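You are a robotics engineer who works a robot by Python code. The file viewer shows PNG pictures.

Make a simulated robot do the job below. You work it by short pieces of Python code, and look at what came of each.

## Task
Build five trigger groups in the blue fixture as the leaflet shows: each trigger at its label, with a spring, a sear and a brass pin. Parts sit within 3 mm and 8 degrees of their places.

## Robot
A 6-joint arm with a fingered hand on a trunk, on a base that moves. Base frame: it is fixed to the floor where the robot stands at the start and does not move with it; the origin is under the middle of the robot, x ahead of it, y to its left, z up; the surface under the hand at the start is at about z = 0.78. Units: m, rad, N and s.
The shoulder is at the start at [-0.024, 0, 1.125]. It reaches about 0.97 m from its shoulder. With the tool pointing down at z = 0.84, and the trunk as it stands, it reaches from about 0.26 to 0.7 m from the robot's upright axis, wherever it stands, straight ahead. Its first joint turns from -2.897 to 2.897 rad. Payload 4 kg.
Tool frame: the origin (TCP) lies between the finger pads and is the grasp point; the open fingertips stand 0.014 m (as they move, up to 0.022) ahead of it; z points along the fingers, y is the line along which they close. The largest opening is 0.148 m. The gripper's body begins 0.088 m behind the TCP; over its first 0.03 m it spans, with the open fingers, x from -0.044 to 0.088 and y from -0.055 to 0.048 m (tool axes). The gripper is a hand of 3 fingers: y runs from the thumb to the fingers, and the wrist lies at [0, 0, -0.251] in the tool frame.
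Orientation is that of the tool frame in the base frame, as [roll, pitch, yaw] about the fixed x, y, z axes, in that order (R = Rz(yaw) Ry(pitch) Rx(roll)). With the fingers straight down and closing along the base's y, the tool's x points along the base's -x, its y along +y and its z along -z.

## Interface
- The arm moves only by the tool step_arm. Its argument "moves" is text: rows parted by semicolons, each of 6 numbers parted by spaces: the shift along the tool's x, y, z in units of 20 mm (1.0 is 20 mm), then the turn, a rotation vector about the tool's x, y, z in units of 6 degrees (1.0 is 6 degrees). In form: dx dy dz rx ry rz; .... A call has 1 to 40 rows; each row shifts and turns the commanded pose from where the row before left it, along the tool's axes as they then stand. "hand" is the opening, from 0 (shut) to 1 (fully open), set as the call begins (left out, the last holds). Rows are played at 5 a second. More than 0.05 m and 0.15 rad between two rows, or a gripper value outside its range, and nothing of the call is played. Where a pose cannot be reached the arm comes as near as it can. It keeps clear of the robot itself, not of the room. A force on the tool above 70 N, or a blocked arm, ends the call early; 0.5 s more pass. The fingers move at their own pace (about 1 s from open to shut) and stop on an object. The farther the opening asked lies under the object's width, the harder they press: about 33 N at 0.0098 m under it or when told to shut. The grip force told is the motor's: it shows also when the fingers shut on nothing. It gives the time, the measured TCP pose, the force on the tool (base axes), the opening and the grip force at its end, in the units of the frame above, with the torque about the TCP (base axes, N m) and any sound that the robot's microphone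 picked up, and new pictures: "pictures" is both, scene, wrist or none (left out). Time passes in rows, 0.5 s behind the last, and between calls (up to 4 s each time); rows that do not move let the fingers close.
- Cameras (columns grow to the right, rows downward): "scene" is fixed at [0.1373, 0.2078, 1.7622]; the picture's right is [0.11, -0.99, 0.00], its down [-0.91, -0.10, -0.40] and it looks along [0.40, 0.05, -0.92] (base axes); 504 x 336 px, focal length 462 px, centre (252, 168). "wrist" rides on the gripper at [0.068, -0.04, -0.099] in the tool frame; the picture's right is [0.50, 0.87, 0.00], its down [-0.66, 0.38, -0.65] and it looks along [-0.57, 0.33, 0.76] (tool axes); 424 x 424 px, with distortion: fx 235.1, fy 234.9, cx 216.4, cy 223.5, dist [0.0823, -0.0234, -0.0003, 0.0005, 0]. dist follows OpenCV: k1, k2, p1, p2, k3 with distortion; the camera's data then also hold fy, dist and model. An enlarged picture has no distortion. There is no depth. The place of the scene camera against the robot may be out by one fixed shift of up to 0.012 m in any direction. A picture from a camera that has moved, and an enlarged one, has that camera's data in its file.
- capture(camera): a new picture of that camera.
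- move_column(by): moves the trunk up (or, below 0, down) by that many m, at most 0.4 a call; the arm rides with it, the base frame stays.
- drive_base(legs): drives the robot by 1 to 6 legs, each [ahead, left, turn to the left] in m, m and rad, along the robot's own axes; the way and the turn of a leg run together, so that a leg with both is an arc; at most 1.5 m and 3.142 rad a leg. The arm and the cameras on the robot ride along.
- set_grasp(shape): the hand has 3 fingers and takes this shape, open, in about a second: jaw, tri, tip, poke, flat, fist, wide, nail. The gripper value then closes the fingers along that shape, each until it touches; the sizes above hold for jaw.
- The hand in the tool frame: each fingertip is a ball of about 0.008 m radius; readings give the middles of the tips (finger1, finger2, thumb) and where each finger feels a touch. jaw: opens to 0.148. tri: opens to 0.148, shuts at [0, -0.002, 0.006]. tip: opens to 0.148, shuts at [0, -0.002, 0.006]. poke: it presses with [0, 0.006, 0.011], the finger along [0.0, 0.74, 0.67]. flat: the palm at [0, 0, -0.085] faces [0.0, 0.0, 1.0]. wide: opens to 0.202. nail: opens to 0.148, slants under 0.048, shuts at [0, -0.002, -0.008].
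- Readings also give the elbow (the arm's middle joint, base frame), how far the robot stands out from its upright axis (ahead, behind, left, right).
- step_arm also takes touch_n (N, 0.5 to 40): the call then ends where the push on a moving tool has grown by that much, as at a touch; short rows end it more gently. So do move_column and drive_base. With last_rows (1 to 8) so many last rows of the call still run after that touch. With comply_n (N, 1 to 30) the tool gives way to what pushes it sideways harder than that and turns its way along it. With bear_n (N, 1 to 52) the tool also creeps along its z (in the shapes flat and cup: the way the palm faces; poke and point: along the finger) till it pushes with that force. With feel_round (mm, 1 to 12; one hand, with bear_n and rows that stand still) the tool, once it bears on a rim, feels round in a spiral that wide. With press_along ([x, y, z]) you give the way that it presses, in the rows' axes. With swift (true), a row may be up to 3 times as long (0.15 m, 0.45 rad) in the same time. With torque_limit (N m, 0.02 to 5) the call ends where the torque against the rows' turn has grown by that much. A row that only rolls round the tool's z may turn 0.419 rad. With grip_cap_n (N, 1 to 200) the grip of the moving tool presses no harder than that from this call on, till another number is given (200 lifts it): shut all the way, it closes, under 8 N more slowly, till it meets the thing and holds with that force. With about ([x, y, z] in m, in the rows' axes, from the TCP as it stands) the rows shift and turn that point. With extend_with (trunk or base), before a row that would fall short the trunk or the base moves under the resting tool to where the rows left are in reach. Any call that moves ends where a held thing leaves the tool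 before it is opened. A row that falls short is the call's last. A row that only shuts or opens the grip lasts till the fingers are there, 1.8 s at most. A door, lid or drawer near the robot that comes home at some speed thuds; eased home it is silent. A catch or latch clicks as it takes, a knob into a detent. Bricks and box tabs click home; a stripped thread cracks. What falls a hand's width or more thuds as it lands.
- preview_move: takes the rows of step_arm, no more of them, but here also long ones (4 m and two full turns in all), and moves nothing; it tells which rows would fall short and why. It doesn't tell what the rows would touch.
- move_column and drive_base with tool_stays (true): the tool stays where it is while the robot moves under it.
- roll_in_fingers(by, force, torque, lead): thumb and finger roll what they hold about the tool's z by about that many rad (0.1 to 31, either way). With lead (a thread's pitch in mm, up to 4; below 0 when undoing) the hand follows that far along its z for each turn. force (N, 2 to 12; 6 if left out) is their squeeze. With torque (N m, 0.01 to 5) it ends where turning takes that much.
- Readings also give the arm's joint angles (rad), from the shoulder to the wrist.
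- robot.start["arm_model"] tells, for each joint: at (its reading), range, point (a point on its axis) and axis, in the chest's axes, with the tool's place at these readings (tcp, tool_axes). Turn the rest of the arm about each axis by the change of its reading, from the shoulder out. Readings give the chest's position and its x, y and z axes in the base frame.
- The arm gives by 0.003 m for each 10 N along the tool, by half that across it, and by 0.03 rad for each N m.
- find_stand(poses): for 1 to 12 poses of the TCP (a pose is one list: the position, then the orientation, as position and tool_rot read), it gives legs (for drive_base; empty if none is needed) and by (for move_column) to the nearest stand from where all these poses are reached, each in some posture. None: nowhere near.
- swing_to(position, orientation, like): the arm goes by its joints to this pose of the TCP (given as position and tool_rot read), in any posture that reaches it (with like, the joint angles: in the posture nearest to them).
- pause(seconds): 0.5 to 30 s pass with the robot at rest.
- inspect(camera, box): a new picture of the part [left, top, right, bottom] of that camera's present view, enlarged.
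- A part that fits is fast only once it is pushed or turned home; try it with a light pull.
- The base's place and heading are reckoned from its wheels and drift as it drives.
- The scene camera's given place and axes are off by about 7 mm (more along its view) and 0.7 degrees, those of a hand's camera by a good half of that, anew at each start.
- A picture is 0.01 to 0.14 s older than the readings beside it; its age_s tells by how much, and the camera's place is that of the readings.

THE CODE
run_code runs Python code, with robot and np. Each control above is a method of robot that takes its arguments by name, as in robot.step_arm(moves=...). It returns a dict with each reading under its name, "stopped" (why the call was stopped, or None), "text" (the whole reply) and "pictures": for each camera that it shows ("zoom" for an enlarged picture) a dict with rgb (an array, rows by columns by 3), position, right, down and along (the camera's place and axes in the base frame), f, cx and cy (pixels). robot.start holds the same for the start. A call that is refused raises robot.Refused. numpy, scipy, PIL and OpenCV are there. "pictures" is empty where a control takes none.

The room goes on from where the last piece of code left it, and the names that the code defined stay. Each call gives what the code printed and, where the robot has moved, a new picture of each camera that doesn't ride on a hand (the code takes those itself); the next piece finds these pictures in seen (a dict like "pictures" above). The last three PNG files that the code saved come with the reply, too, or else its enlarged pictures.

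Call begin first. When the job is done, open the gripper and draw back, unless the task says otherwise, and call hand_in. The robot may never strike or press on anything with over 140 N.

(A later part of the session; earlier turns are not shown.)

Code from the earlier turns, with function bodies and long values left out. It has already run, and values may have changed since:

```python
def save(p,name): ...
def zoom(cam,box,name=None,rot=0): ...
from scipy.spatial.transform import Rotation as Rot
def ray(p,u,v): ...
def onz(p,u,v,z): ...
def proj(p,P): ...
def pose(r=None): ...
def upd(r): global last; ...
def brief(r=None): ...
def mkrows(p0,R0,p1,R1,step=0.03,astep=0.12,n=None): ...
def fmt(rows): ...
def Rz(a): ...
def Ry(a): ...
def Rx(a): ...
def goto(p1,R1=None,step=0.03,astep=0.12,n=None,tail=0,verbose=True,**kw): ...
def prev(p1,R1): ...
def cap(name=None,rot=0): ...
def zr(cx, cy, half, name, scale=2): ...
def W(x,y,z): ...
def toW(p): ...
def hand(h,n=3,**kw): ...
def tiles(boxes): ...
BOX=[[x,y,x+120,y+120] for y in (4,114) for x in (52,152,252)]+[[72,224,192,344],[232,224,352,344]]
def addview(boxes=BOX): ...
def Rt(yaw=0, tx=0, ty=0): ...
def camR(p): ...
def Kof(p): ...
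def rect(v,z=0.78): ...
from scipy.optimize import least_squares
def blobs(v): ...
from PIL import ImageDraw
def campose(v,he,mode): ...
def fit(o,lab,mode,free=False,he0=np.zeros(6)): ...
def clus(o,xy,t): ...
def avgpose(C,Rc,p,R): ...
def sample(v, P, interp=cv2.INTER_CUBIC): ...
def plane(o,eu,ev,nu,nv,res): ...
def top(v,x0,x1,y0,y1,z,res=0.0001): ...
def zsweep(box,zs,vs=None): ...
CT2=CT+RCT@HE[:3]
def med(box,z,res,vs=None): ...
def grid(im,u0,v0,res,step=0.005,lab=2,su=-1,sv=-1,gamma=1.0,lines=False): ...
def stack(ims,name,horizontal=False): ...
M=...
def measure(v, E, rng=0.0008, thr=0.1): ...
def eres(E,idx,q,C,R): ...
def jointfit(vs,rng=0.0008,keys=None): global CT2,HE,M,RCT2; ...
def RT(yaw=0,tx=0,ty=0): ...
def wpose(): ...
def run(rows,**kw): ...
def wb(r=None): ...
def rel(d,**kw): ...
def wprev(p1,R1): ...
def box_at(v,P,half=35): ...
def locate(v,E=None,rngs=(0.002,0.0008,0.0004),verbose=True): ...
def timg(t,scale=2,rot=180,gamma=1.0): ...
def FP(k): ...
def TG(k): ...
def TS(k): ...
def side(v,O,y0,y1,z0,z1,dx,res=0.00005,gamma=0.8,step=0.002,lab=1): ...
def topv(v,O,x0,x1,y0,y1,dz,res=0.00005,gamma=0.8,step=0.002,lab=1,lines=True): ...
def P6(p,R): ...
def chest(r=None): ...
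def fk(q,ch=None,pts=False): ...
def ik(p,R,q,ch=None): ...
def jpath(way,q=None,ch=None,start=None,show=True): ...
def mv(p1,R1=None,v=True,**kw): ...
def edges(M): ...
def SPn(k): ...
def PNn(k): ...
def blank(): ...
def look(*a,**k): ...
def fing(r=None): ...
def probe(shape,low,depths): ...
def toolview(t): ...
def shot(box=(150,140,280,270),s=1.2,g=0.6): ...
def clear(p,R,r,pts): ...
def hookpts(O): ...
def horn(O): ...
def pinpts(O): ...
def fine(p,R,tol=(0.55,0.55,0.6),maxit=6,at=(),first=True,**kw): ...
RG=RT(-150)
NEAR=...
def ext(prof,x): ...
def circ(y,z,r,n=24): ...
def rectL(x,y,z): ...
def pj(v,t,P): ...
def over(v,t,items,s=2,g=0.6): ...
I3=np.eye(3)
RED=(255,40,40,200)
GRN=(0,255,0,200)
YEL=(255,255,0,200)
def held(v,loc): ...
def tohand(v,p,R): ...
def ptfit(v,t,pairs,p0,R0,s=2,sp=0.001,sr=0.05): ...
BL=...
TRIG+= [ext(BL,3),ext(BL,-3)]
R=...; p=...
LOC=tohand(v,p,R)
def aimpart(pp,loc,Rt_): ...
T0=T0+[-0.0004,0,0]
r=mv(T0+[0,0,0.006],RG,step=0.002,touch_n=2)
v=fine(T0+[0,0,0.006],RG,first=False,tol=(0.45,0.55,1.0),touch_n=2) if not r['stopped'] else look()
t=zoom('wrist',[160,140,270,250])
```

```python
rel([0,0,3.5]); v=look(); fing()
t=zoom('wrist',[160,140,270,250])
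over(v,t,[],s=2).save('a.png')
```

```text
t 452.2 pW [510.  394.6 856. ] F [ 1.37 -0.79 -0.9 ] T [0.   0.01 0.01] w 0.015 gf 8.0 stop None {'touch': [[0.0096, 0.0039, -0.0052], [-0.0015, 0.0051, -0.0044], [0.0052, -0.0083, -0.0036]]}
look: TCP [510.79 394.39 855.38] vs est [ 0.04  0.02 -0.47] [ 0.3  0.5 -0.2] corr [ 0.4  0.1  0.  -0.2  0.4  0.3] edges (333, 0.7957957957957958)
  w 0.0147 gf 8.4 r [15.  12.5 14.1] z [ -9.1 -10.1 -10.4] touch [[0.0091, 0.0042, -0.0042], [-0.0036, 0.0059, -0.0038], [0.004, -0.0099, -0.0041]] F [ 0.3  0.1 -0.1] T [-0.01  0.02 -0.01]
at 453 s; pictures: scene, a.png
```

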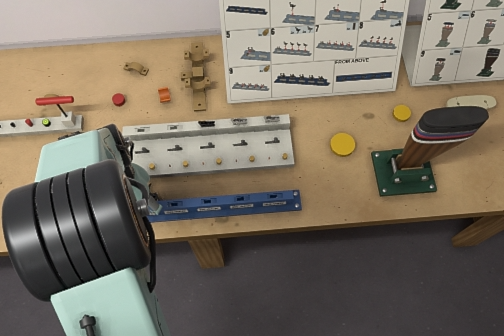

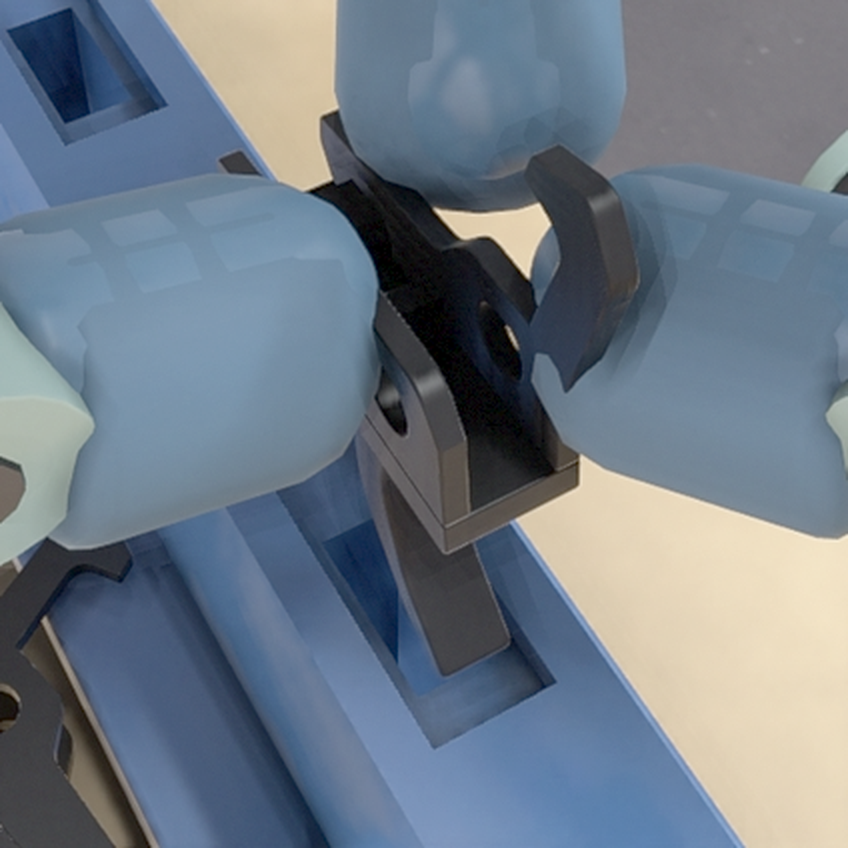

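```python
PTS=[(5.2,16.3,-2.9),(-5.2,16.3,-2.9),(5.2,-16,6.4),(3.1,-16,6.4),(-3.1,12.9,26.3),(-5.2,13.4,27),(3,9.0,-29.6),(-3,9.0,-29.6)]
p,R=ptfit(v,t,list(zip(PTS,[(448,554),(579,485),(219,161),(241,150),(530,163),(562,146),(443,677),(510,643)])),*held(v,LOC),sr=0.1)
print((p-FP(0))*1000,np.degrees(Rot.from_matrix(R).as_rotvec()), (p+R@np.array([0,.009,-.0296])-FP(0))*1000)
def diag(v):
    E=edges(M); idx,q=measure(v,E,0.0008); e=eres(E,idx,q,v['Cw'],v['Rw'])
    for g in np.unique(E[idx,10]):
        for ax in (0,1):
            m=(E[idx,10]==g)&(np.abs(E[idx,6+ax])>0.9)
            if m.sum()>3: print(int(g),'xy'[ax],m.sum(),np.round(np.percentile(e[m],[10,50,90]),2))
diag(v)
```

```text
shift [ 0.19  0.27 -0.74] turn deg [3.1 0.8 0.2] res 3.7
[-0.2751  0.7656 29.3879] [ 4.646   1.4619 -0.4074] [-0.9477 12.1358  0.6229]
0 x 112 [-0.02  1.27  1.74]
0 y 7 [-0.04  0.04  0.09]
1 x 43 [-0.28  0.02  0.1 ]
10 x 22 [-3.1  -0.04  0.18]
10 y 8 [-0.26 -0.01  0.08]
11 x 24 [-0.22 -0.14  0.05]
11 y 20 [-0.11  0.05  0.15]
12 x 21 [-0.42 -0.19 -0.06]
12 y 13 [-0.07  0.04  0.1 ]
13 x 14 [-0.39 -0.21 -0.08]
13 y 12 [-0.29 -0.11  0.05]
20 y 8 [-1.81 -0.41  0.34]
21 x 13 [-0.23  0.04  0.11]
21 y 11 [-0.3   0.49  0.72]
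22 x 16 [-0.31 -0.02  0.14]
22 y 12 [-0.33  0.15  0.59]
23 x 14 [-0.44  0.01  0.19]
23 y 9 [-0.9  -0.84  0.54]
at 453 s; pictures: none, as the robot has not moved
```

```python
LOC=tohand(v,p,R)
RI=LOC[1].T.copy()   # hand orientation that makes the part upright
T0=FP(0)-RI@LOC[0]
v=fine(T0+[0,-0.0005,0.029],RI,tol=(0.45,0.9,0.8),maxit=4)
t=zoom('wrist',[160,140,270,250])
a=over(v,t,[(TRIG,*held(v,LOC),RED),([rectL(5.6,17.2,0)],FP(0),I3,GRN)],s=1.6)
r=rel([0,0,-4],step=0.001,touch_n=1.5); v=look(); print((held(v,LOC)[0]-FP(0))*1000); fing()
t=zoom('wrist',[160,140,270,250])
b=over(v,t,[(TRIG,*held(v,LOC),RED),([rectL(5.6,17.2,0)],FP(0),I3,GRN)],s=1.6)
stack([a,b],'a.png',True)
```

```text
err [-0.14  0.4   0.56] [-0.2  6.   1. ] 347 F [ 0.1  0.1 -0.4]
t 455.4 pW [510.7 393.2 852.9] F [-0.27 -0.35  0.5 ] T [-0.02  0.    0.  ] w 0.0146 gf 7.7 stop stopped in row 5: the force on the tool changed by as much as was asked; the commanded pose now lies on the row's line, as far along as the tool got {'touch': [[0.009, 0.0046, -0.004], [-0.0038, 0.0062, -0.0028], [0.0047, -0.0096, -0.004]]}
look: TCP [510.6  393.65 853.37] vs est [-0.09  0.49  0.47] [-1.5  0.1  0.2] corr [ 0.1  0.1  0.3 -0.9  0.6  0.1] edges (343, 0.9212827988338192)
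[-0.4235 -0.0799 27.5545]
  w 0.0146 gf 7.4 r [15.  12.5 14.1] z [ -9.1 -10.1 -10.4] touch [[0.0093, 0.0047, -0.0034], [-0.0043, 0.0056, -0.003], [0.0045, -0.0091, -0.0037]] F [-0.3 -0.1  0.6] T [0.02 0.03 0.02]
at 456 s; pictures: scene, a.png
```

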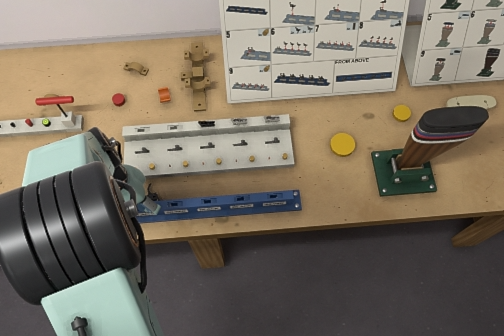

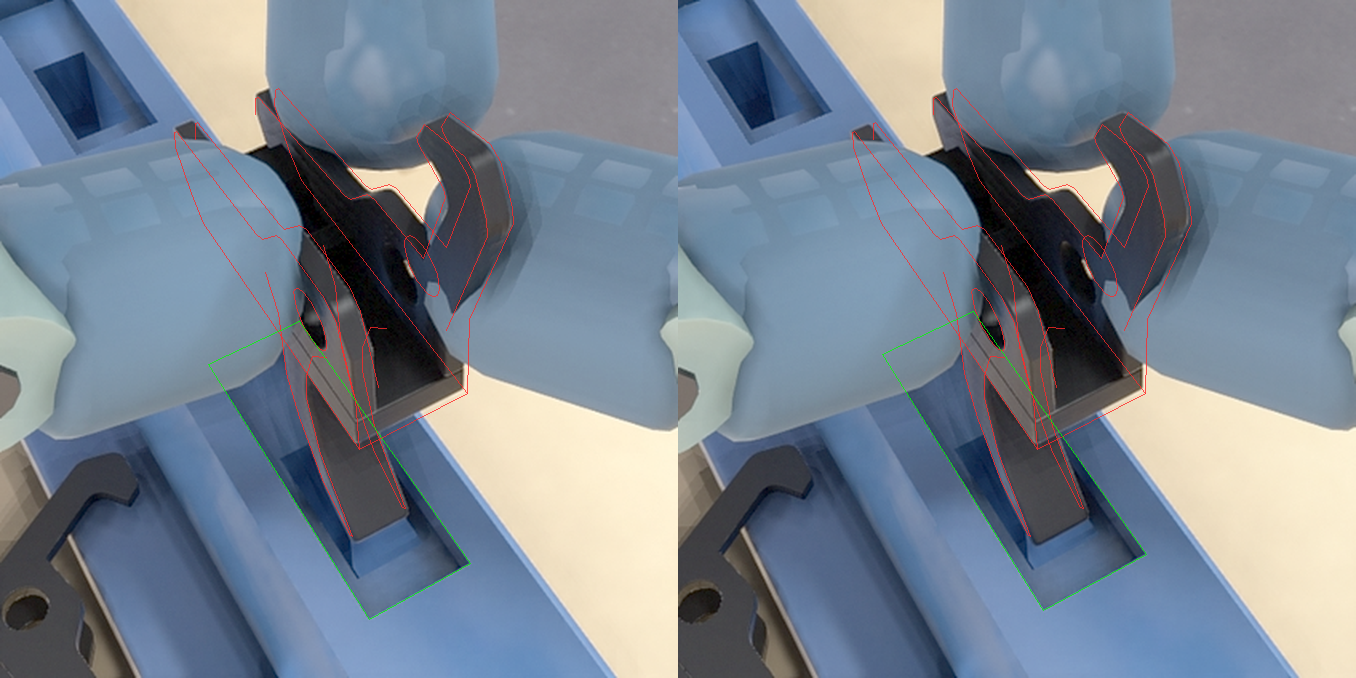

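```python
T0=T0+[0.0005,0,0]
v=fine(T0+[0,-0.0005,0.0285],RI,tol=(0.45,0.9,0.7),maxit=4)
r=rel([0,0,-4],step=0.002,touch_n=2.5); v=look(); print((held(v,LOC)[0]-FP(0))*1000); fing()
t=zoom('wrist',[160,140,270,250])
over(v,t,[(TRIG,*held(v,LOC),RED),([rectL(5.6,17.2,0)],FP(0),I3,GRN)],s=1.6).save('a.png')
```

```text
err [ 0.05 -0.72 -0.1 ] [-1.3 -3.4  1.2] 349 F [ 0.1 -0.1 -0. ]
t 457.9 pW [511.4 392.9 852.6] F [-0.04 -0.2   0.2 ] T [-0.02  0.   -0.01] w 0.0143 gf 8.5 stop stopped in row 2: the force on the tool changed by as much as was asked; the commanded pose now lies on the row's line, as far along as the tool got {'touch': [[0.0091, 0.0053, -0.0033], [-0.005, 0.0061, -0.0033], [0.0047, -0.0095, -0.0043]]}
look: TCP [511.47 392.44 853.45] vs est [ 0.02 -0.47  0.95] [-0.3 -0.7  1.1] corr [ 0.  -0.3  0.7 -0.5  0.6  0.5] edges (337, 0.9347181008902077)
[ 0.4651 -1.2924 27.6795]
  w 0.0145 gf 8.0 r [15.6 12.5 14.2] z [ -9.5 -10.1  -8.6] touch [[0.009, 0.0036, -0.0032], [-0.0044, 0.0051, -0.0027], [0.0047, -0.0092, -0.0051]] F [ 0.1 -0.5 -0.5] T [ 0.01 -0.02  0.02]
at 458 s; pictures: scene, a.png
```

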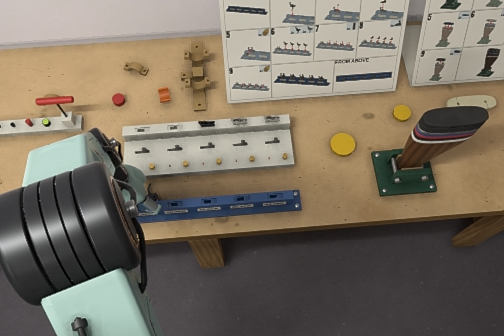

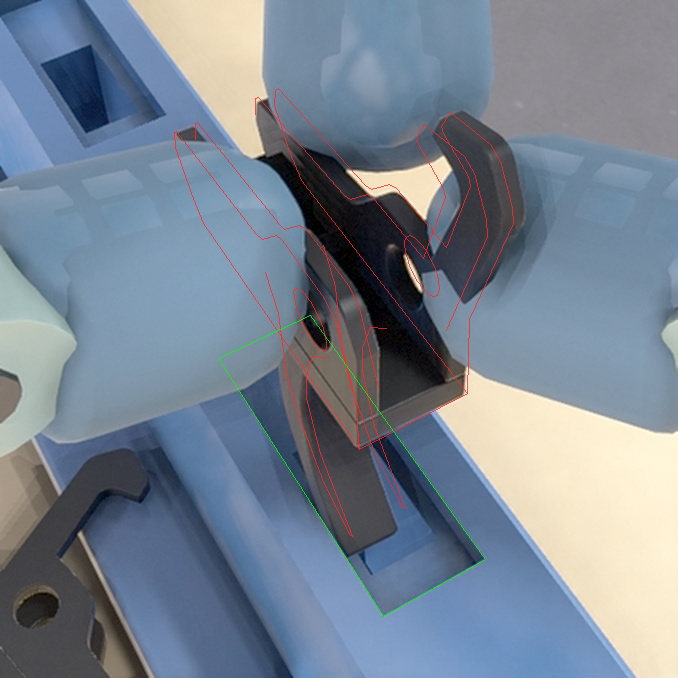

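```python
p,R=ptfit(v,t,list(zip(PTS,[(358,447),(467,394),(173,134),(193,126),(431,126),(459,111),(347,556),(398,533)])),*held(v,LOC),s=1.6,sr=0.1)
print((p-FP(0))*1000,np.degrees(Rot.from_matrix(R).as_rotvec()), (p+R@np.array([0,.009,-.0296])-FP(0))*1000)
LOC=tohand(v,p,R)
ims=[]
for d in ([-1,0,-0.4],[-1,0,-0.5]):
    rel(d,v=False); v=look(verbose=False); print((held(v,LOC)[0]-FP(0))*1000); fing()
    t=zoom('wrist',[160,140,270,250]); ims.append(over(v,t,[(TRIG,*held(v,LOC),RED)],s=1.6))
stack(ims,'a.png',True)
```

```text
shift [ 0.44  0.57 -0.03] turn deg [ 1.3 -2.4  0.6] res 4.6
[ 0.9095 -0.7261 27.6528] [ 1.2116 -2.6187  0.6252] [ 2.1558  8.9044 -1.7217]
[-0.0709 -0.6393 27.6071]
  w 0.0147 gf 8.4 r [15.6 12.5 14.2] z [ -9.5 -10.1  -8.6] touch [[0.0085, 0.0037, -0.0029], [-0.0041, 0.005, -0.0028], [0.0044, -0.0091, -0.0049]] F [ 0.2  0.2 -0.1] T [ 0.01  0.03 -0.01] 
[-1.0269 -0.5564 27.5622]
  w 0.0147 gf 8.3 r [15.6 12.5 14.2] z [ -9.5 -10.1  -8.6] touch [[0.009, 0.0042, -0.0033], [-0.0042, 0.0065, -0.0028], [0.0046, -0.0087, -0.0047]] F [ 0.  -0.1 -0.2] T [-0.02 -0.01  0.01]
at 460 s; pictures: scene, a.png
```

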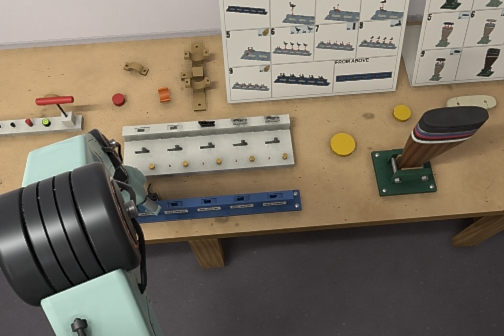

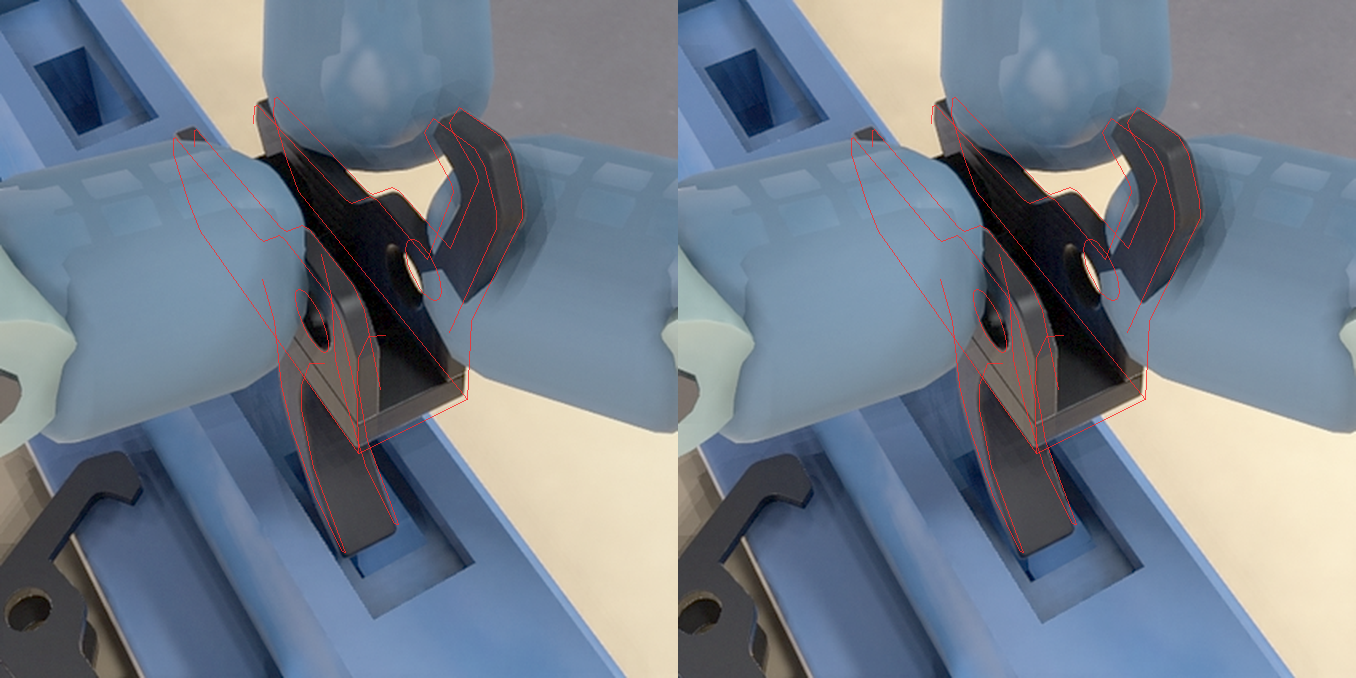

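```python
ims=[]
for d in ([0,0,-1.2],[0,0,-1.2]):
    rel(d,v=False); v=look(verbose=False); print((held(v,LOC)[0]-FP(0))*1000); fing()
    t=zoom('wrist',[160,140,270,250]); ims.append(over(v,t,[(TRIG,*held(v,LOC),RED)],s=1.6))
stack(ims,'a.png',True)
```

```text
[-1.0787 -0.6199 27.2559]
  w 0.0147 gf 8.0 r [16.  12.3 14.2] z [ -8.5 -10.   -8.6] touch [[0.0098, 0.0038, -0.0033], [-0.0044, 0.0069, -0.0032], [0.0045, -0.009, -0.0048]] F [ 0.3 -0.5  2.3] T [ 0.02 -0.01 -0.01] 
[-1.224  -0.7851 26.7835]
  w 0.015 gf 7.9 r [15.6 12.3 14.2] z [-10.3 -10.   -8.6] touch [[0.0104, 0.0037, -0.0043], [-0.004, 0.0072, -0.0026], [0.0053, -0.0094, -0.0053]] F [-0.5 -0.4  4. ] T [ 0.04 -0.04  0.01]
at 462 s; pictures: scene, a.png
```

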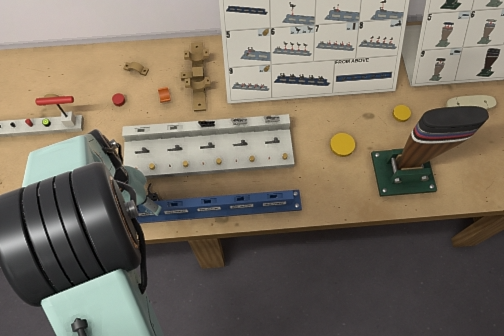

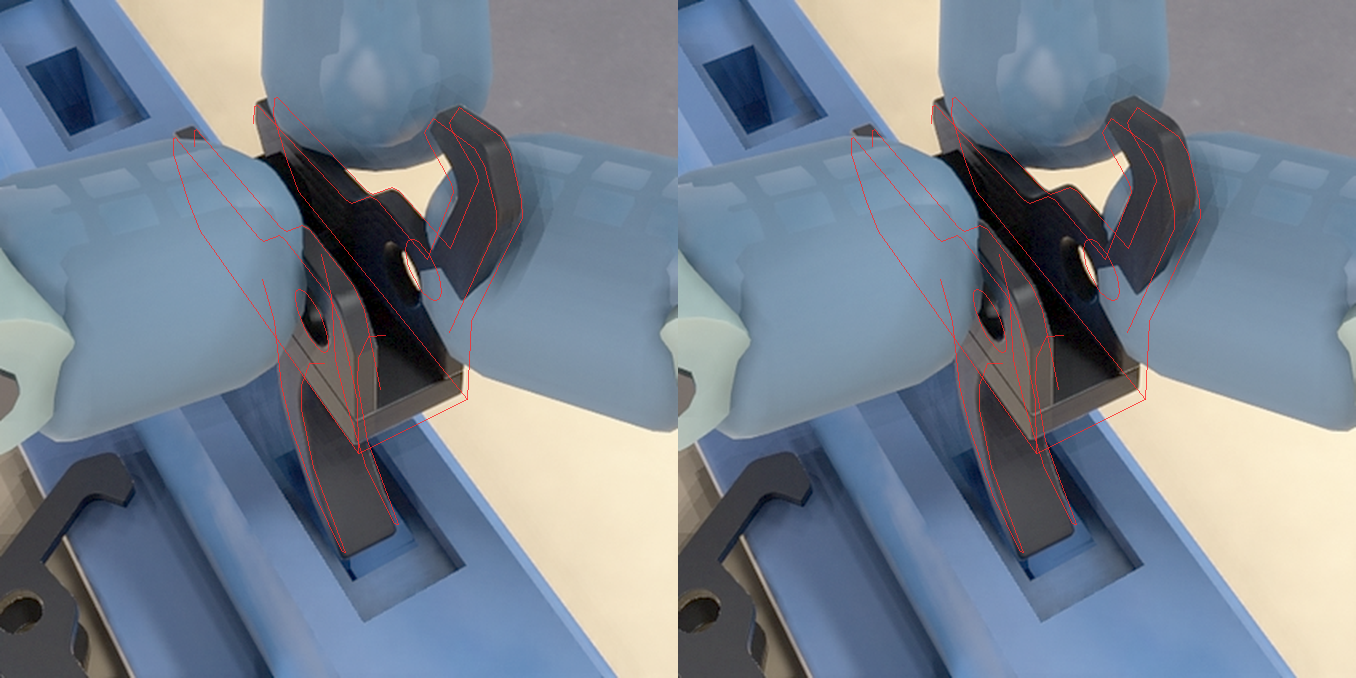

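```python
t=zoom('wrist',[185,135,245,195])
SL=np.array([(-3.72,-4.58,-3.06),(3.72,-4.58,-3.06),(3.72,11.62,-3.06),(-3.72,11.62,-3.06),(-3.72,-4.58,-3.06)])/1000
a=over(v,t,[([rectL(5.6,17.2,0),rectL(5.6,17.2,-3.06)],FP(0),I3,GRN),([SL],FP(0),I3,YEL)],s=2,g=0.5)
b=topv(v,FP(0),-0.008,0.008,-0.008,0.02,-0.00306,res=0.00004,gamma=0.5)
rel([0,0,2]); fing()
stack([a,b],'a.png',True)
```

```text
t 462.7 pW [509.7 393.7 853.1] F [-0.06 -0.8   1.2 ] T [ 0.02 -0.05 -0.04] w 0.0145 gf 8.2 stop None {'touch': [[0.0094, 0.0043, -0.0036], [-0.0035, 0.0065, -0.0035], [0.0051, -0.0095, -0.0064]]}
  w 0.0145 gf 8.2 r [15.2 12.3 14.2] z [ -9.1 -10.   -8.6] touch [[0.0094, 0.0043, -0.0036], [-0.0035, 0.0065, -0.0035], [0.0051, -0.0095, -0.0064]] F [-0.1 -0.8  1.2] T [ 0.02 -0.05 -0.04]
at 463 s; pictures: scene, a.png
```

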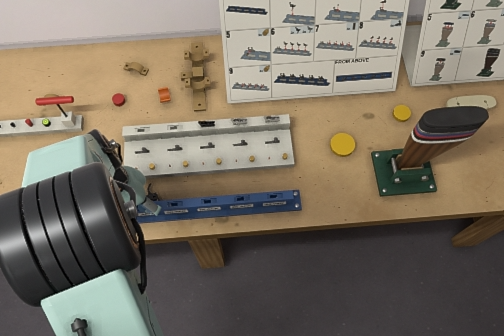

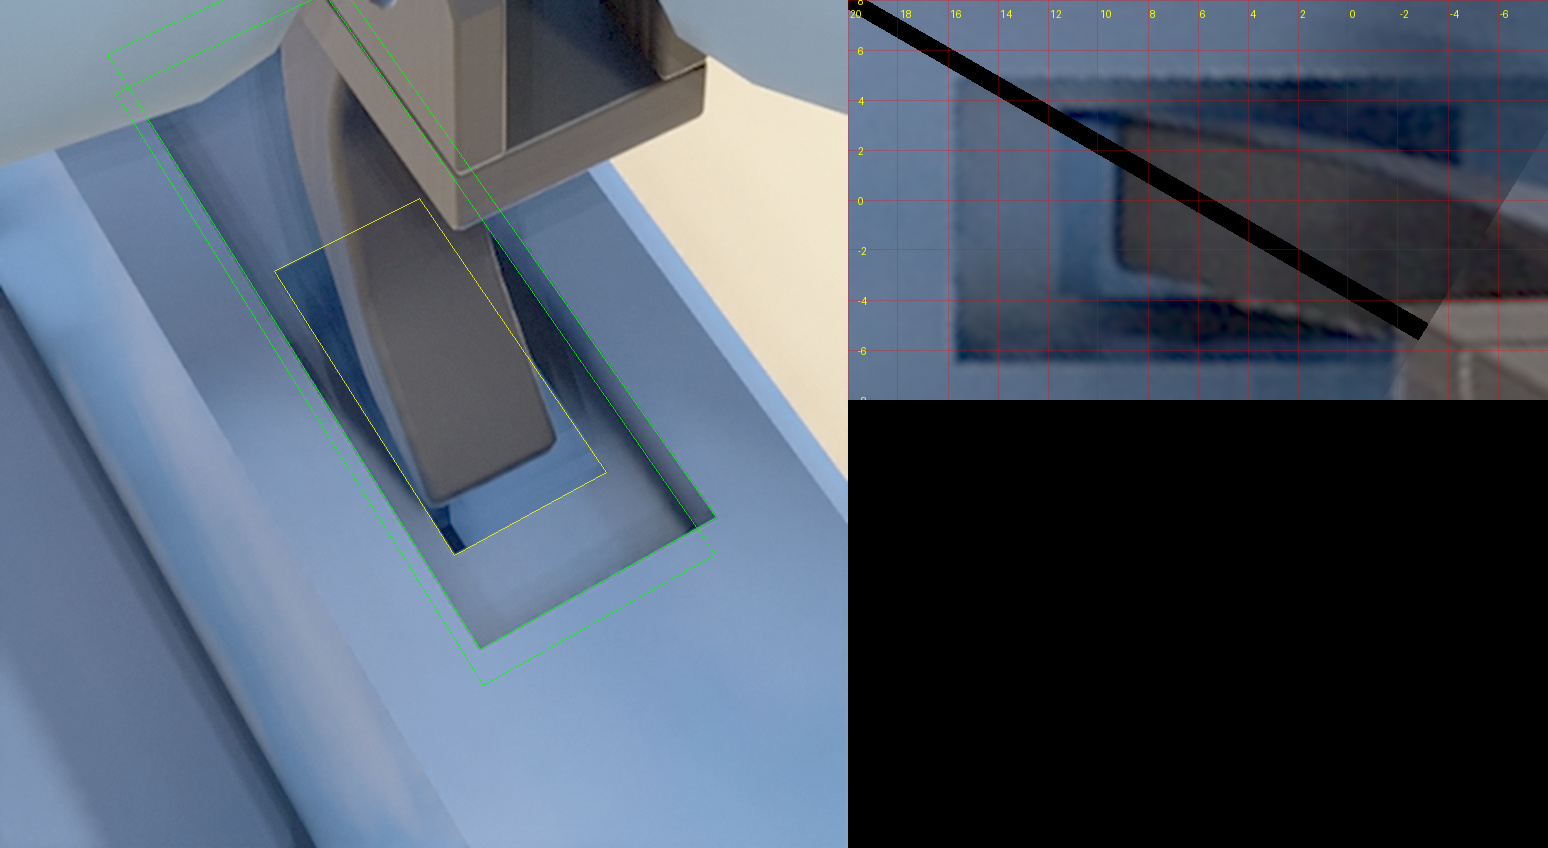

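```python
def tipview(v):
    t=zoom('wrist',[185,135,245,195]); 
    return topv(dict(v,tiles=[t]),FP(0),-0.007,0.007,0.0,0.016,-0.00306,res=0.00004,gamma=0.5,step=0.001,lab=2,lines=False)
ims=[]
for d in ([0,0,0.3],[-0.6,0,0],[0,0,-1.5]):
    rel(d,v=False); v=look(verbose=False); print((held(v,LOC)[0]-FP(0))*1000); fing(); ims.append(tipview(v))
stack(ims,'a.png',True)
```

```text
[-1.2418 -0.8562 27.08  ]
  w 0.0145 gf 8.5 r [15.2 12.3 14.2] z [ -9.1 -10.   -8.6] touch [[0.0093, 0.0039, -0.004], [-0.0038, 0.0071, -0.0025], [0.0046, -0.009, -0.0051]] F [ 0.   0.2 -0.3] T [ 0.01 -0.   -0.03] 
[-1.2261 -0.8352 27.1424]
  w 0.0145 gf 8.1 r [15.2 12.3 14.2] z [ -9.1 -10.   -8.6] touch [[0.0088, 0.0042, -0.0041], [-0.0043, 0.0072, -0.0027], [0.0053, -0.0081, -0.0061]] F [-0.1  0.1 -0.6] T [ 0.01 -0.02 -0.02] 
[-1.9819  0.2486 26.0461]
  w 0.0145 gf 7.7 r [15.2 12.3 14.2] z [ -9.1 -10.   -8.6] touch [[0.0086, 0.0044, -0.0029], [-0.0042, 0.0072, -0.0028], [0.0051, -0.0095, -0.0055]] F [ 0.2 -0.1 -0.2] T [-0.01 -0.01  0.  ]
at 466 s; pictures: scene, a.png
```

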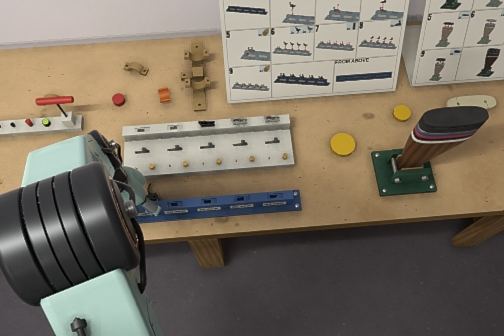

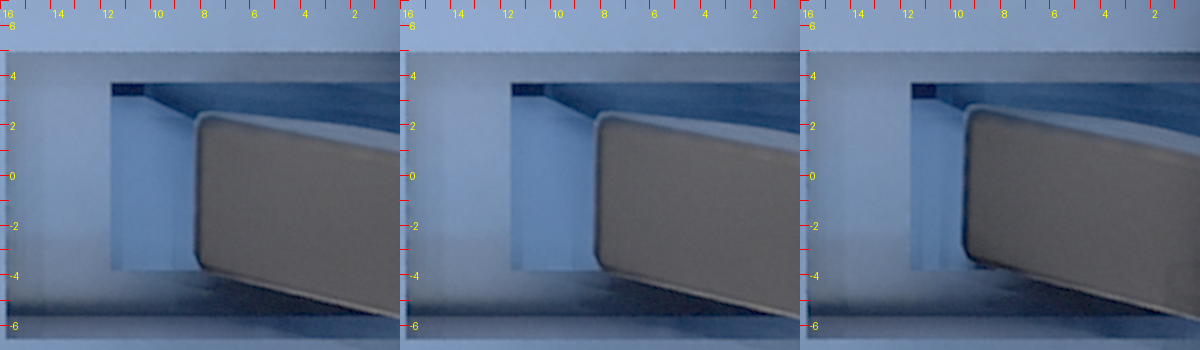

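```python
r=rel([0.3,0,-4],step=0.002,touch_n=3,v=False); v=look(verbose=False); print((held(v,LOC)[0]-FP(0))*1000); fing()
if not r['stopped']:
    r=rel([1.2,0,-15],step=0.002,touch_n=3,v=False); v=look(verbose=False); print((held(v,LOC)[0]-FP(0))*1000); fing()
t=zoom('wrist',[160,140,270,250])
over(v,t,[(TRIG,*held(v,LOC),RED),([rectL(5.6,17.2,0)],FP(0),I3,GRN)],s=2).save('a.png')
```

```text
[-0.8982 -0.3857 21.8959]
  w 0.0146 gf 8.1 r [15.2 12.3 14.2] z [ -9.1 -10.   -8.6] touch [[0.0086, 0.0049, -0.0039], [-0.0041, 0.0072, -0.0033], [0.0047, -0.0084, -0.0053]] F [-0.1  0.2 -0.5] T [-0.05  0.01  0.01] 
[-0.5161  0.5568  6.939 ]
  w 0.015 gf 8.3 r [15.2 12.3 14.2] z [ -9.1 -10.   -8.6] touch [[0.0091, 0.006, -0.0042], [-0.004, 0.0062, -0.0036], [0.0056, -0.0082, -0.0052]] F [0.2 0.  0.2] T [0.   0.   0.05]
at 470 s; pictures: scene, a.png
```

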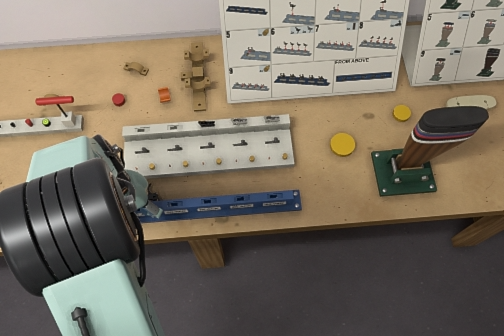

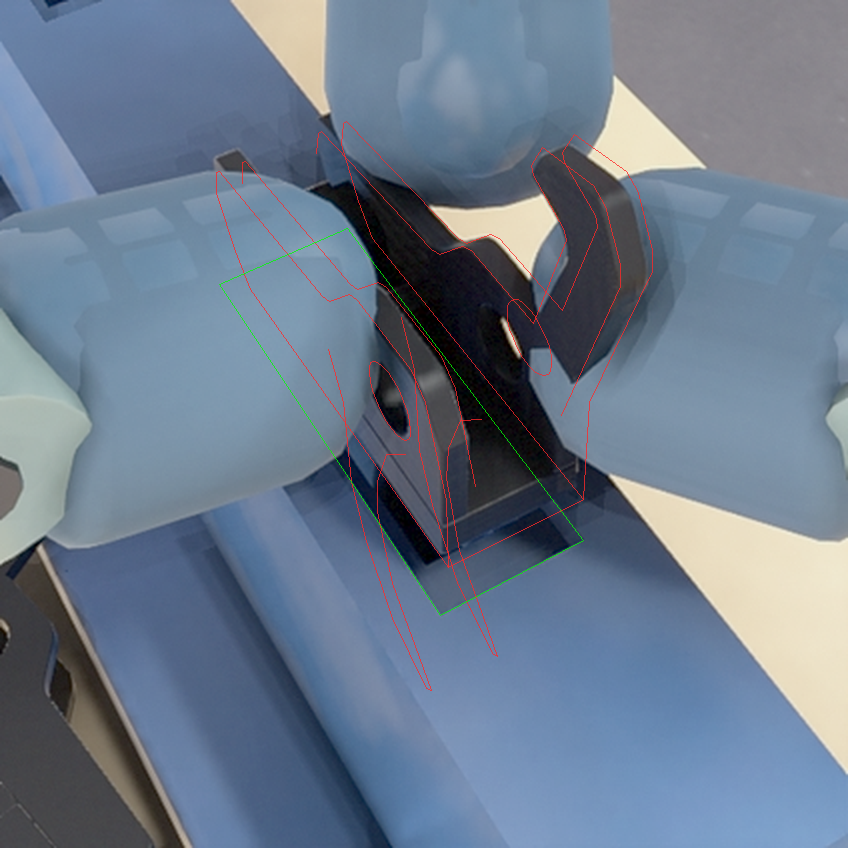

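```python
r=rel([0.4,-0.2,-3],step=0.002,touch_n=3,v=False); v=look(verbose=False); print((held(v,LOC)[0]-FP(0))*1000); fing()
r=rel([0,0,-6],step=0.001,touch_n=3,v=False); v=look(verbose=False); print((held(v,LOC)[0]-FP(0))*1000,(v['pt']-FP(0))*1000); fing()
t=zoom('wrist',[160,140,270,250])
over(v,t,[(TRIG[:-2],FP(0),I3,GRN)],s=2).save('a.png')
```

```text
[-0.2518  0.0057  3.619 ]
  w 0.0149 gf 7.7 r [15.2 12.3 14.2] z [ -9.1 -10.   -8.6] touch [[0.0089, 0.0053, -0.0037], [-0.0047, 0.0072, -0.0033], [0.0047, -0.0086, -0.0049]] F [ 0.5 -0.1  0.7] T [0.   0.01 0.06] 
t 472.2 pW [510.7 393.2 828.6] F [ 0.51 -0.51  1.  ] T [-0.03 -0.04 -0.01] w 0.0152 gf 7.9 stop stopped in row 4: the force on the tool changed by as much as was asked; the commanded pose now lies on the row's line, as far along as the tool got {'touch': [[0.0088, 0.0046, -0.0037], [-0.0037, 0.0073, -0.0025], [0.0051, -0.0086, -0.0041]]}
[-0.0548  0.0388  3.2754] [-5.3782  0.4458  4.9504]
  w 0.0152 gf 8.0 r [15.2 12.3 14.2] z [ -9.1 -10.   -8.6] touch [[0.0097, 0.0047, -0.0037], [-0.0044, 0.0074, -0.0034], [0.0045, -0.0092, -0.0047]] F [0.  0.2 0.9] T [ 0.    0.02 -0.05]
at 473 s; pictures: scene, a.png
```

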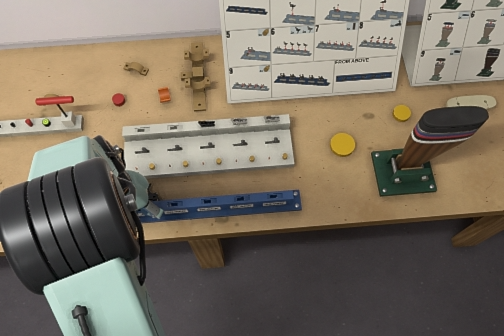

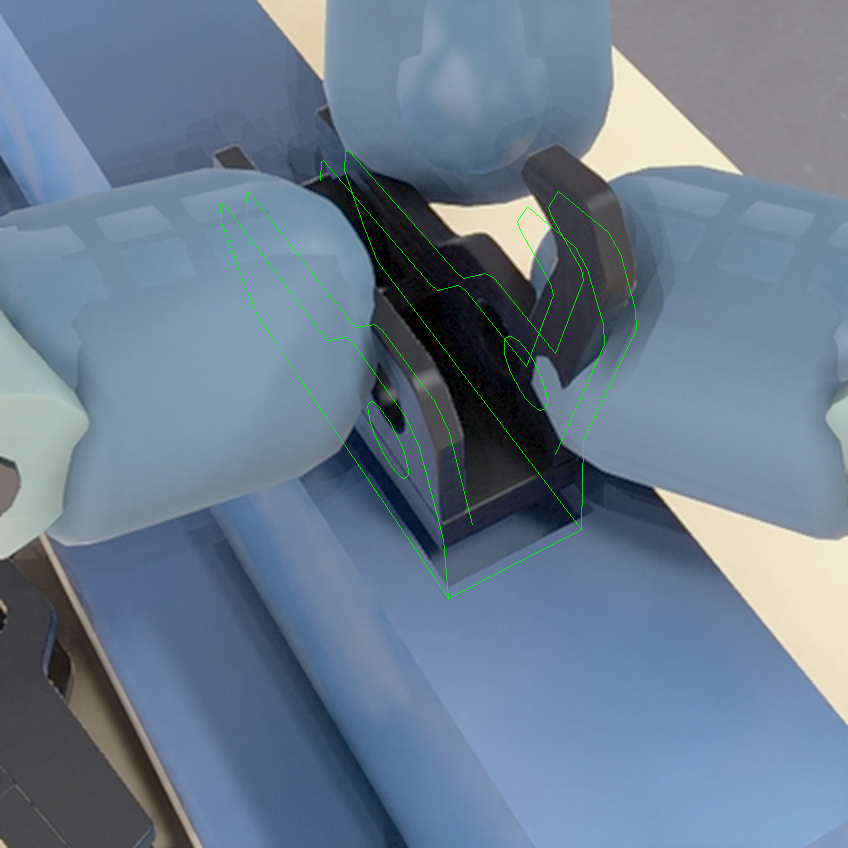

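```python
p,R=ptfit(v,t,list(zip(PTS[:6],[(441,549),(575,481),(213,153),(236,145),(524,162),(557,145)])),*held(v,LOC),sr=0.1)
print((p-FP(0))*1000,np.degrees(Rot.from_matrix(R).as_rotvec()))
t2=zoom('wrist',[175,150,245,220])
over(v,t2,[([rectL(5.6,17.2,0),SL],FP(0),I3,GRN),(TRIG[:4]+TRIG[6:7],p,R,RED)],s=2,g=0.45).save('a.png')
```

```text
shift [-0.59 -2.07 -0.46] turn deg [-3.1  2.6 -0. ] res 1.0
[-0.6439 -2.0307  2.8135] [-1.8729  0.0672  0.622 ]
at 473 s; pictures: a.png
```

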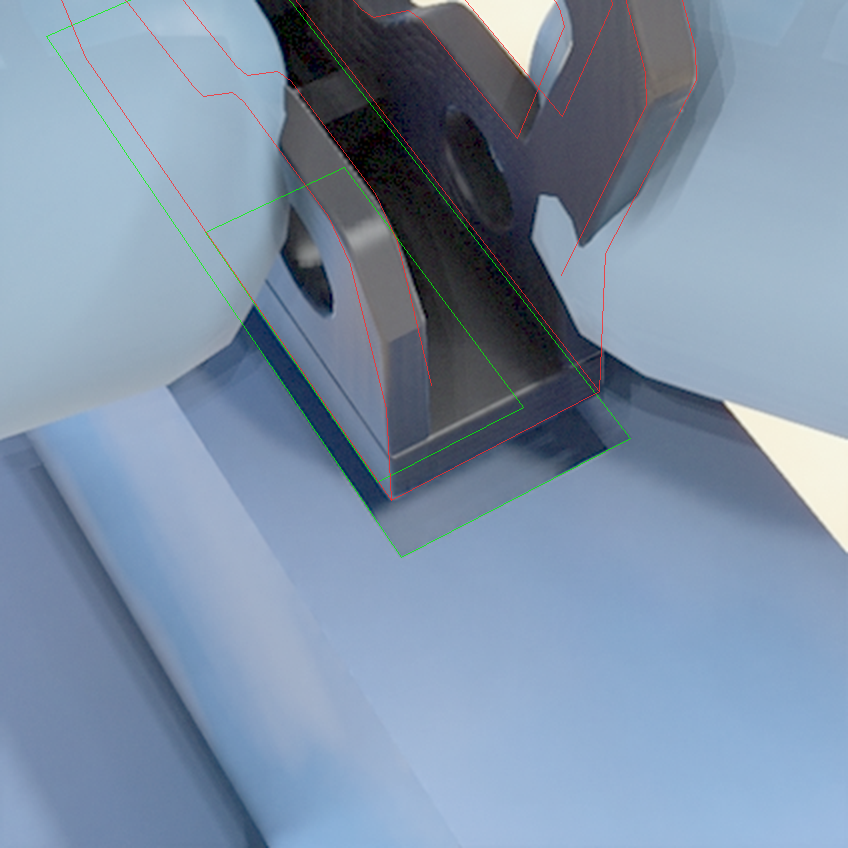

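```python
LOC=tohand(v,p,R)
rel([0.3,1.9,1.0],v=False); v=look(verbose=False); print((held(v,LOC)[0]-FP(0))*1000); fing()
e=(held(v,LOC)[0]-FP(0))*1000
r=rel([-e[0],-e[1]*0.5,-5],step=0.001,touch_n=2.5,v=False); v=look(verbose=False); print((held(v,LOC)[0]-FP(0))*1000,(v['pt']-FP(0))*1000); fing()
t=zoom('wrist',[160,140,270,250])
over(v,t,[(TRIG[:-2],FP(0),I3,GRN)],s=1.6).save('a.png')
```

```text
[-0.5515 -0.5814  3.7538]
  w 0.0152 gf 8.2 r [15.2 12.3 14.2] z [ -9.1 -10.   -8.6] touch [[0.0093, 0.0048, -0.0037], [-0.0039, 0.0073, -0.003], [0.0048, -0.0088, -0.0041]] F [-0.1 -0.2 -0.4] T [ 0.02  0.02 -0.03] 
t 475.5 pW [509.8 395.2 826. ] F [-0.16 -0.78  0.5 ] T [ 0.05 -0.02  0.04] w 0.0152 gf 7.6 stop stopped in row 6: the force on the tool changed by as much as was asked; the commanded pose now lies on the row's line, as far along as the tool got {'touch': [[0.0084, 0.0054, -0.0036], [-0.004, 0.0077, -0.0032], [0.0057, -0.0088, -0.0036]]}
[-0.4736  0.1949 -0.1453] [-5.2092  2.6723  1.9878]
  w 0.0152 gf 8.3 r [15.2 12.3 14.2] z [ -9.1 -10.   -8.6] touch [[0.0092, 0.0048, -0.0036], [-0.005, 0.0072, -0.0029], [0.0044, -0.0093, -0.0044]] F [ 0.2 -0.5  0. ] T [ 0.02 -0.    0.  ]
at 476 s; pictures: scene, a.png
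```

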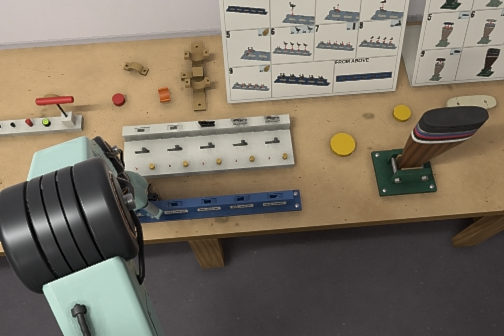

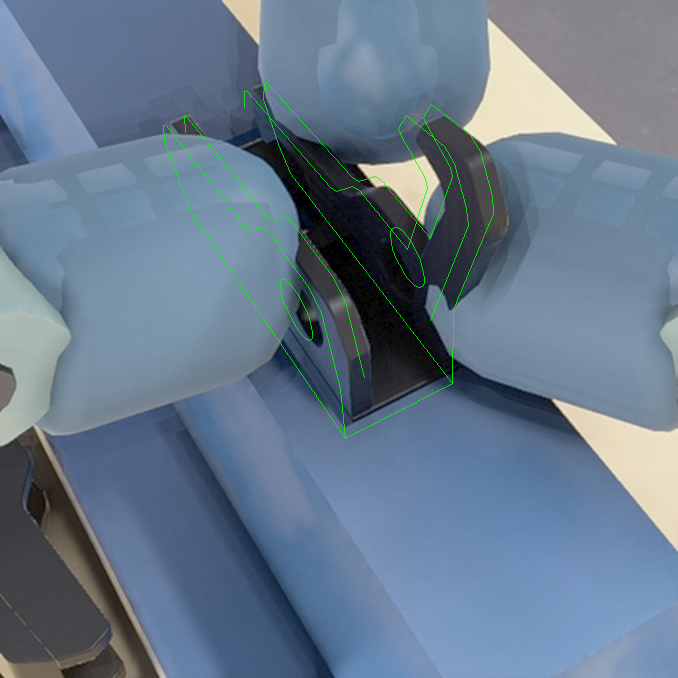

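```python
hand(0.24,n=5); fing()
rel([0,0,35],step=0.005,v=False)
p1=FP(0)+[0,0.022,0]-RT(-150)@CT2; p1[2]=0.862
mv(p1+[0,0,0.01],RT(-150),v=False); mv(p1,v=False); v=look(at=[FP(0)])
print(v['Cw']-FP(0))
a=topv(v,FP(0),-0.009,0.009,-0.022,0.026,0.002,res=0.00004,gamma=0.45)
mv(FP(0)+[0,0,0.06],RT(-90),v=False); mv(FP(0)+[0.0,0,0.045],RT(-30,0,-12),v=False); hand(0.5); v=look(at=[FP(0)+[0,0,0.012]],half=40)
b=side(v,FP(0),-0.022,0.028,-0.004,0.032,-0.0052,gamma=0.5,res=0.00005)
dr=ImageDraw.Draw(b); dr.line([((28-y)/0.05,(32-z)/0.05) for y,z in NEAR],fill=(0,255,0)); dr.line([((28-y)/0.05,(32-z)/0.05) for y,z in circ(9.3,6.4,2.7)],fill=(0,255,0))
stack([a,b],'a.png')
```

```text
w 0.0355 gf 0.0 r [25.4 25.  25.9] z [-7.5 -8.  -8.9] touch None F [0.2 0.  0.1] T [-0.01  0.02 -0.03] 
look: TCP [472.23 347.59 862.58] vs est [-0.89 -1.21  0.58] [-6.8 -0.  -7.3] corr [ 0.4 -0.6  0.3 -0.2 -0.   0.8] edges (297, 0.7138047138047138)
[-0.0004  0.0212  0.1384]
look: TCP [515.42 393.73 868.49] vs est [-0.47  0.97 -0.64] [-1.1  2.6  0. ] corr [-0.6 -0.1  0.1 -0.9 -0.7  0.5] edges (358, 0.840782122905028)
at 488 s; pictures: scene, a.png
```

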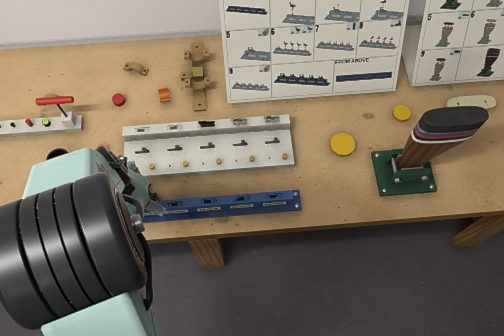

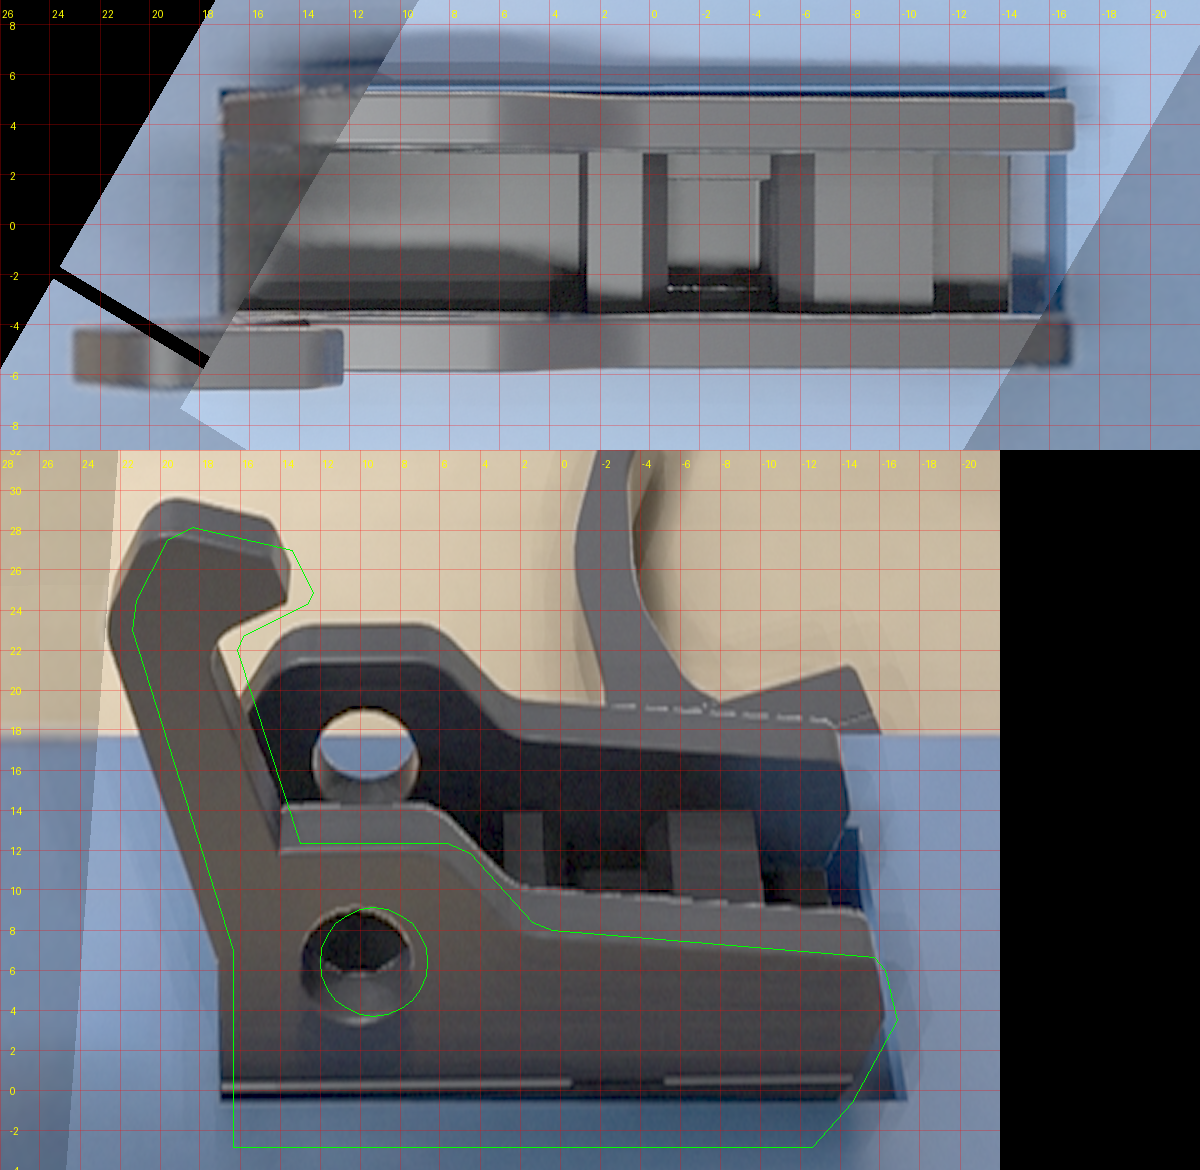

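```python
diag(v)
mv([0.58,0.33,0.90],RT(-30),v=False); hand(1.0); v=look(boxes=BOX); diag(v); blank()
```

```text
0 x 64 [-0.26 -0.03  0.55]
0 y 5 [-3.3  -0.61  1.57]
1 x 45 [-0.38  0.12  0.57]
1 y 30 [-0.37 -0.06  0.3 ]
2 x 20 [-0.23  0.12  0.4 ]
2 y 10 [-0.29  0.16  0.44]
10 x 19 [-2.61  0.05  0.23]
10 y 15 [-0.51  1.31  2.2 ]
11 x 10 [-0.55 -0.08  0.11]
11 y 10 [-0.11 -0.04 -0.  ]
20 x 13 [-1.45 -1.34  2.75]
30 x 18 [-0.52 -0.08  0.23]
30 y 16 [-0.59  0.11  0.34]
31 x 18 [-0.7  -0.09  0.64]
31 y 16 [-1.49 -0.12  0.34]
32 x 18 [-0.13  0.28  0.63]
32 y 12 [-0.1   0.07  0.36]
41 x 7 [-0.3  -0.02  0.3 ]
41 y 4 [-1.2  -0.99 -0.26]
42 x 14 [-0.69 -0.36  0.09]
42 y 6 [-0.83 -0.38 -0.08]
look: TCP [579.29 331.87 898.18] vs est [-0.71  1.87 -1.82] [ 0.1 -2.6  0.2] corr [ 0.1 -0.3  0.2  0.2  1.4 -0. ] edges (625, 0.984)
0 x 119 [-0.04  0.03  2.92]
1 x 80 [-0.14 -0.03  0.1 ]
1 y 30 [-0.05  0.    0.03]
2 x 94 [-0.32 -0.03  0.24]
2 y 10 [-0.05 -0.03  0.02]
10 x 18 [-1.43  0.07  0.27]
10 y 16 [-0.09 -0.01  0.39]
11 x 28 [-0.06  0.01  0.13]
11 y 20 [-0.12  0.01  0.05]
12 x 22 [-0.08  0.01  0.14]
12 y 10 [-0.01  0.04  0.07]
20 x 11 [-3.29 -1.75 -1.43]
20 y 7 [1.18 2.75 2.78]
21 x 16 [-0.12 -0.    0.07]
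21 y 12 [-0.14 -0.12 -0.04]
22 x 16 [-0.06  0.08  0.11]
22 y 12 [-0.17  0.11  0.27]
30 x 18 [-0.26 -0.07  0.16]
30 y 16 [-0.26 -0.06  0.05]
31 x 18 [-0.21  0.06  0.21]
31 y 16 [-0.12 -0.02  0.1 ]
32 x 18 [-0.12  0.14  0.37]
32 y 16 [-1.45  0.07  0.15]
33 x 15 [-0.16 -0.03  0.11]
33 y 8 [0.02 0.08 0.11]
40 x 10 [0.02 0.18 0.39]
40 y 6 [-1.91 -0.85 -0.01]
42 x 14 [-0.3   0.04  0.2 ]
42 y 6 [-1.4  -0.53  0.19]
43 x 4 [-0.23 -0.17 -0.15]
at 492 s; pictures: scene, z.png
```

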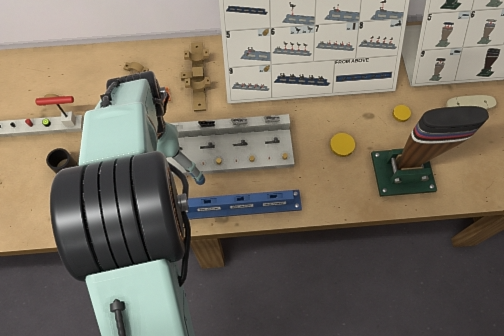

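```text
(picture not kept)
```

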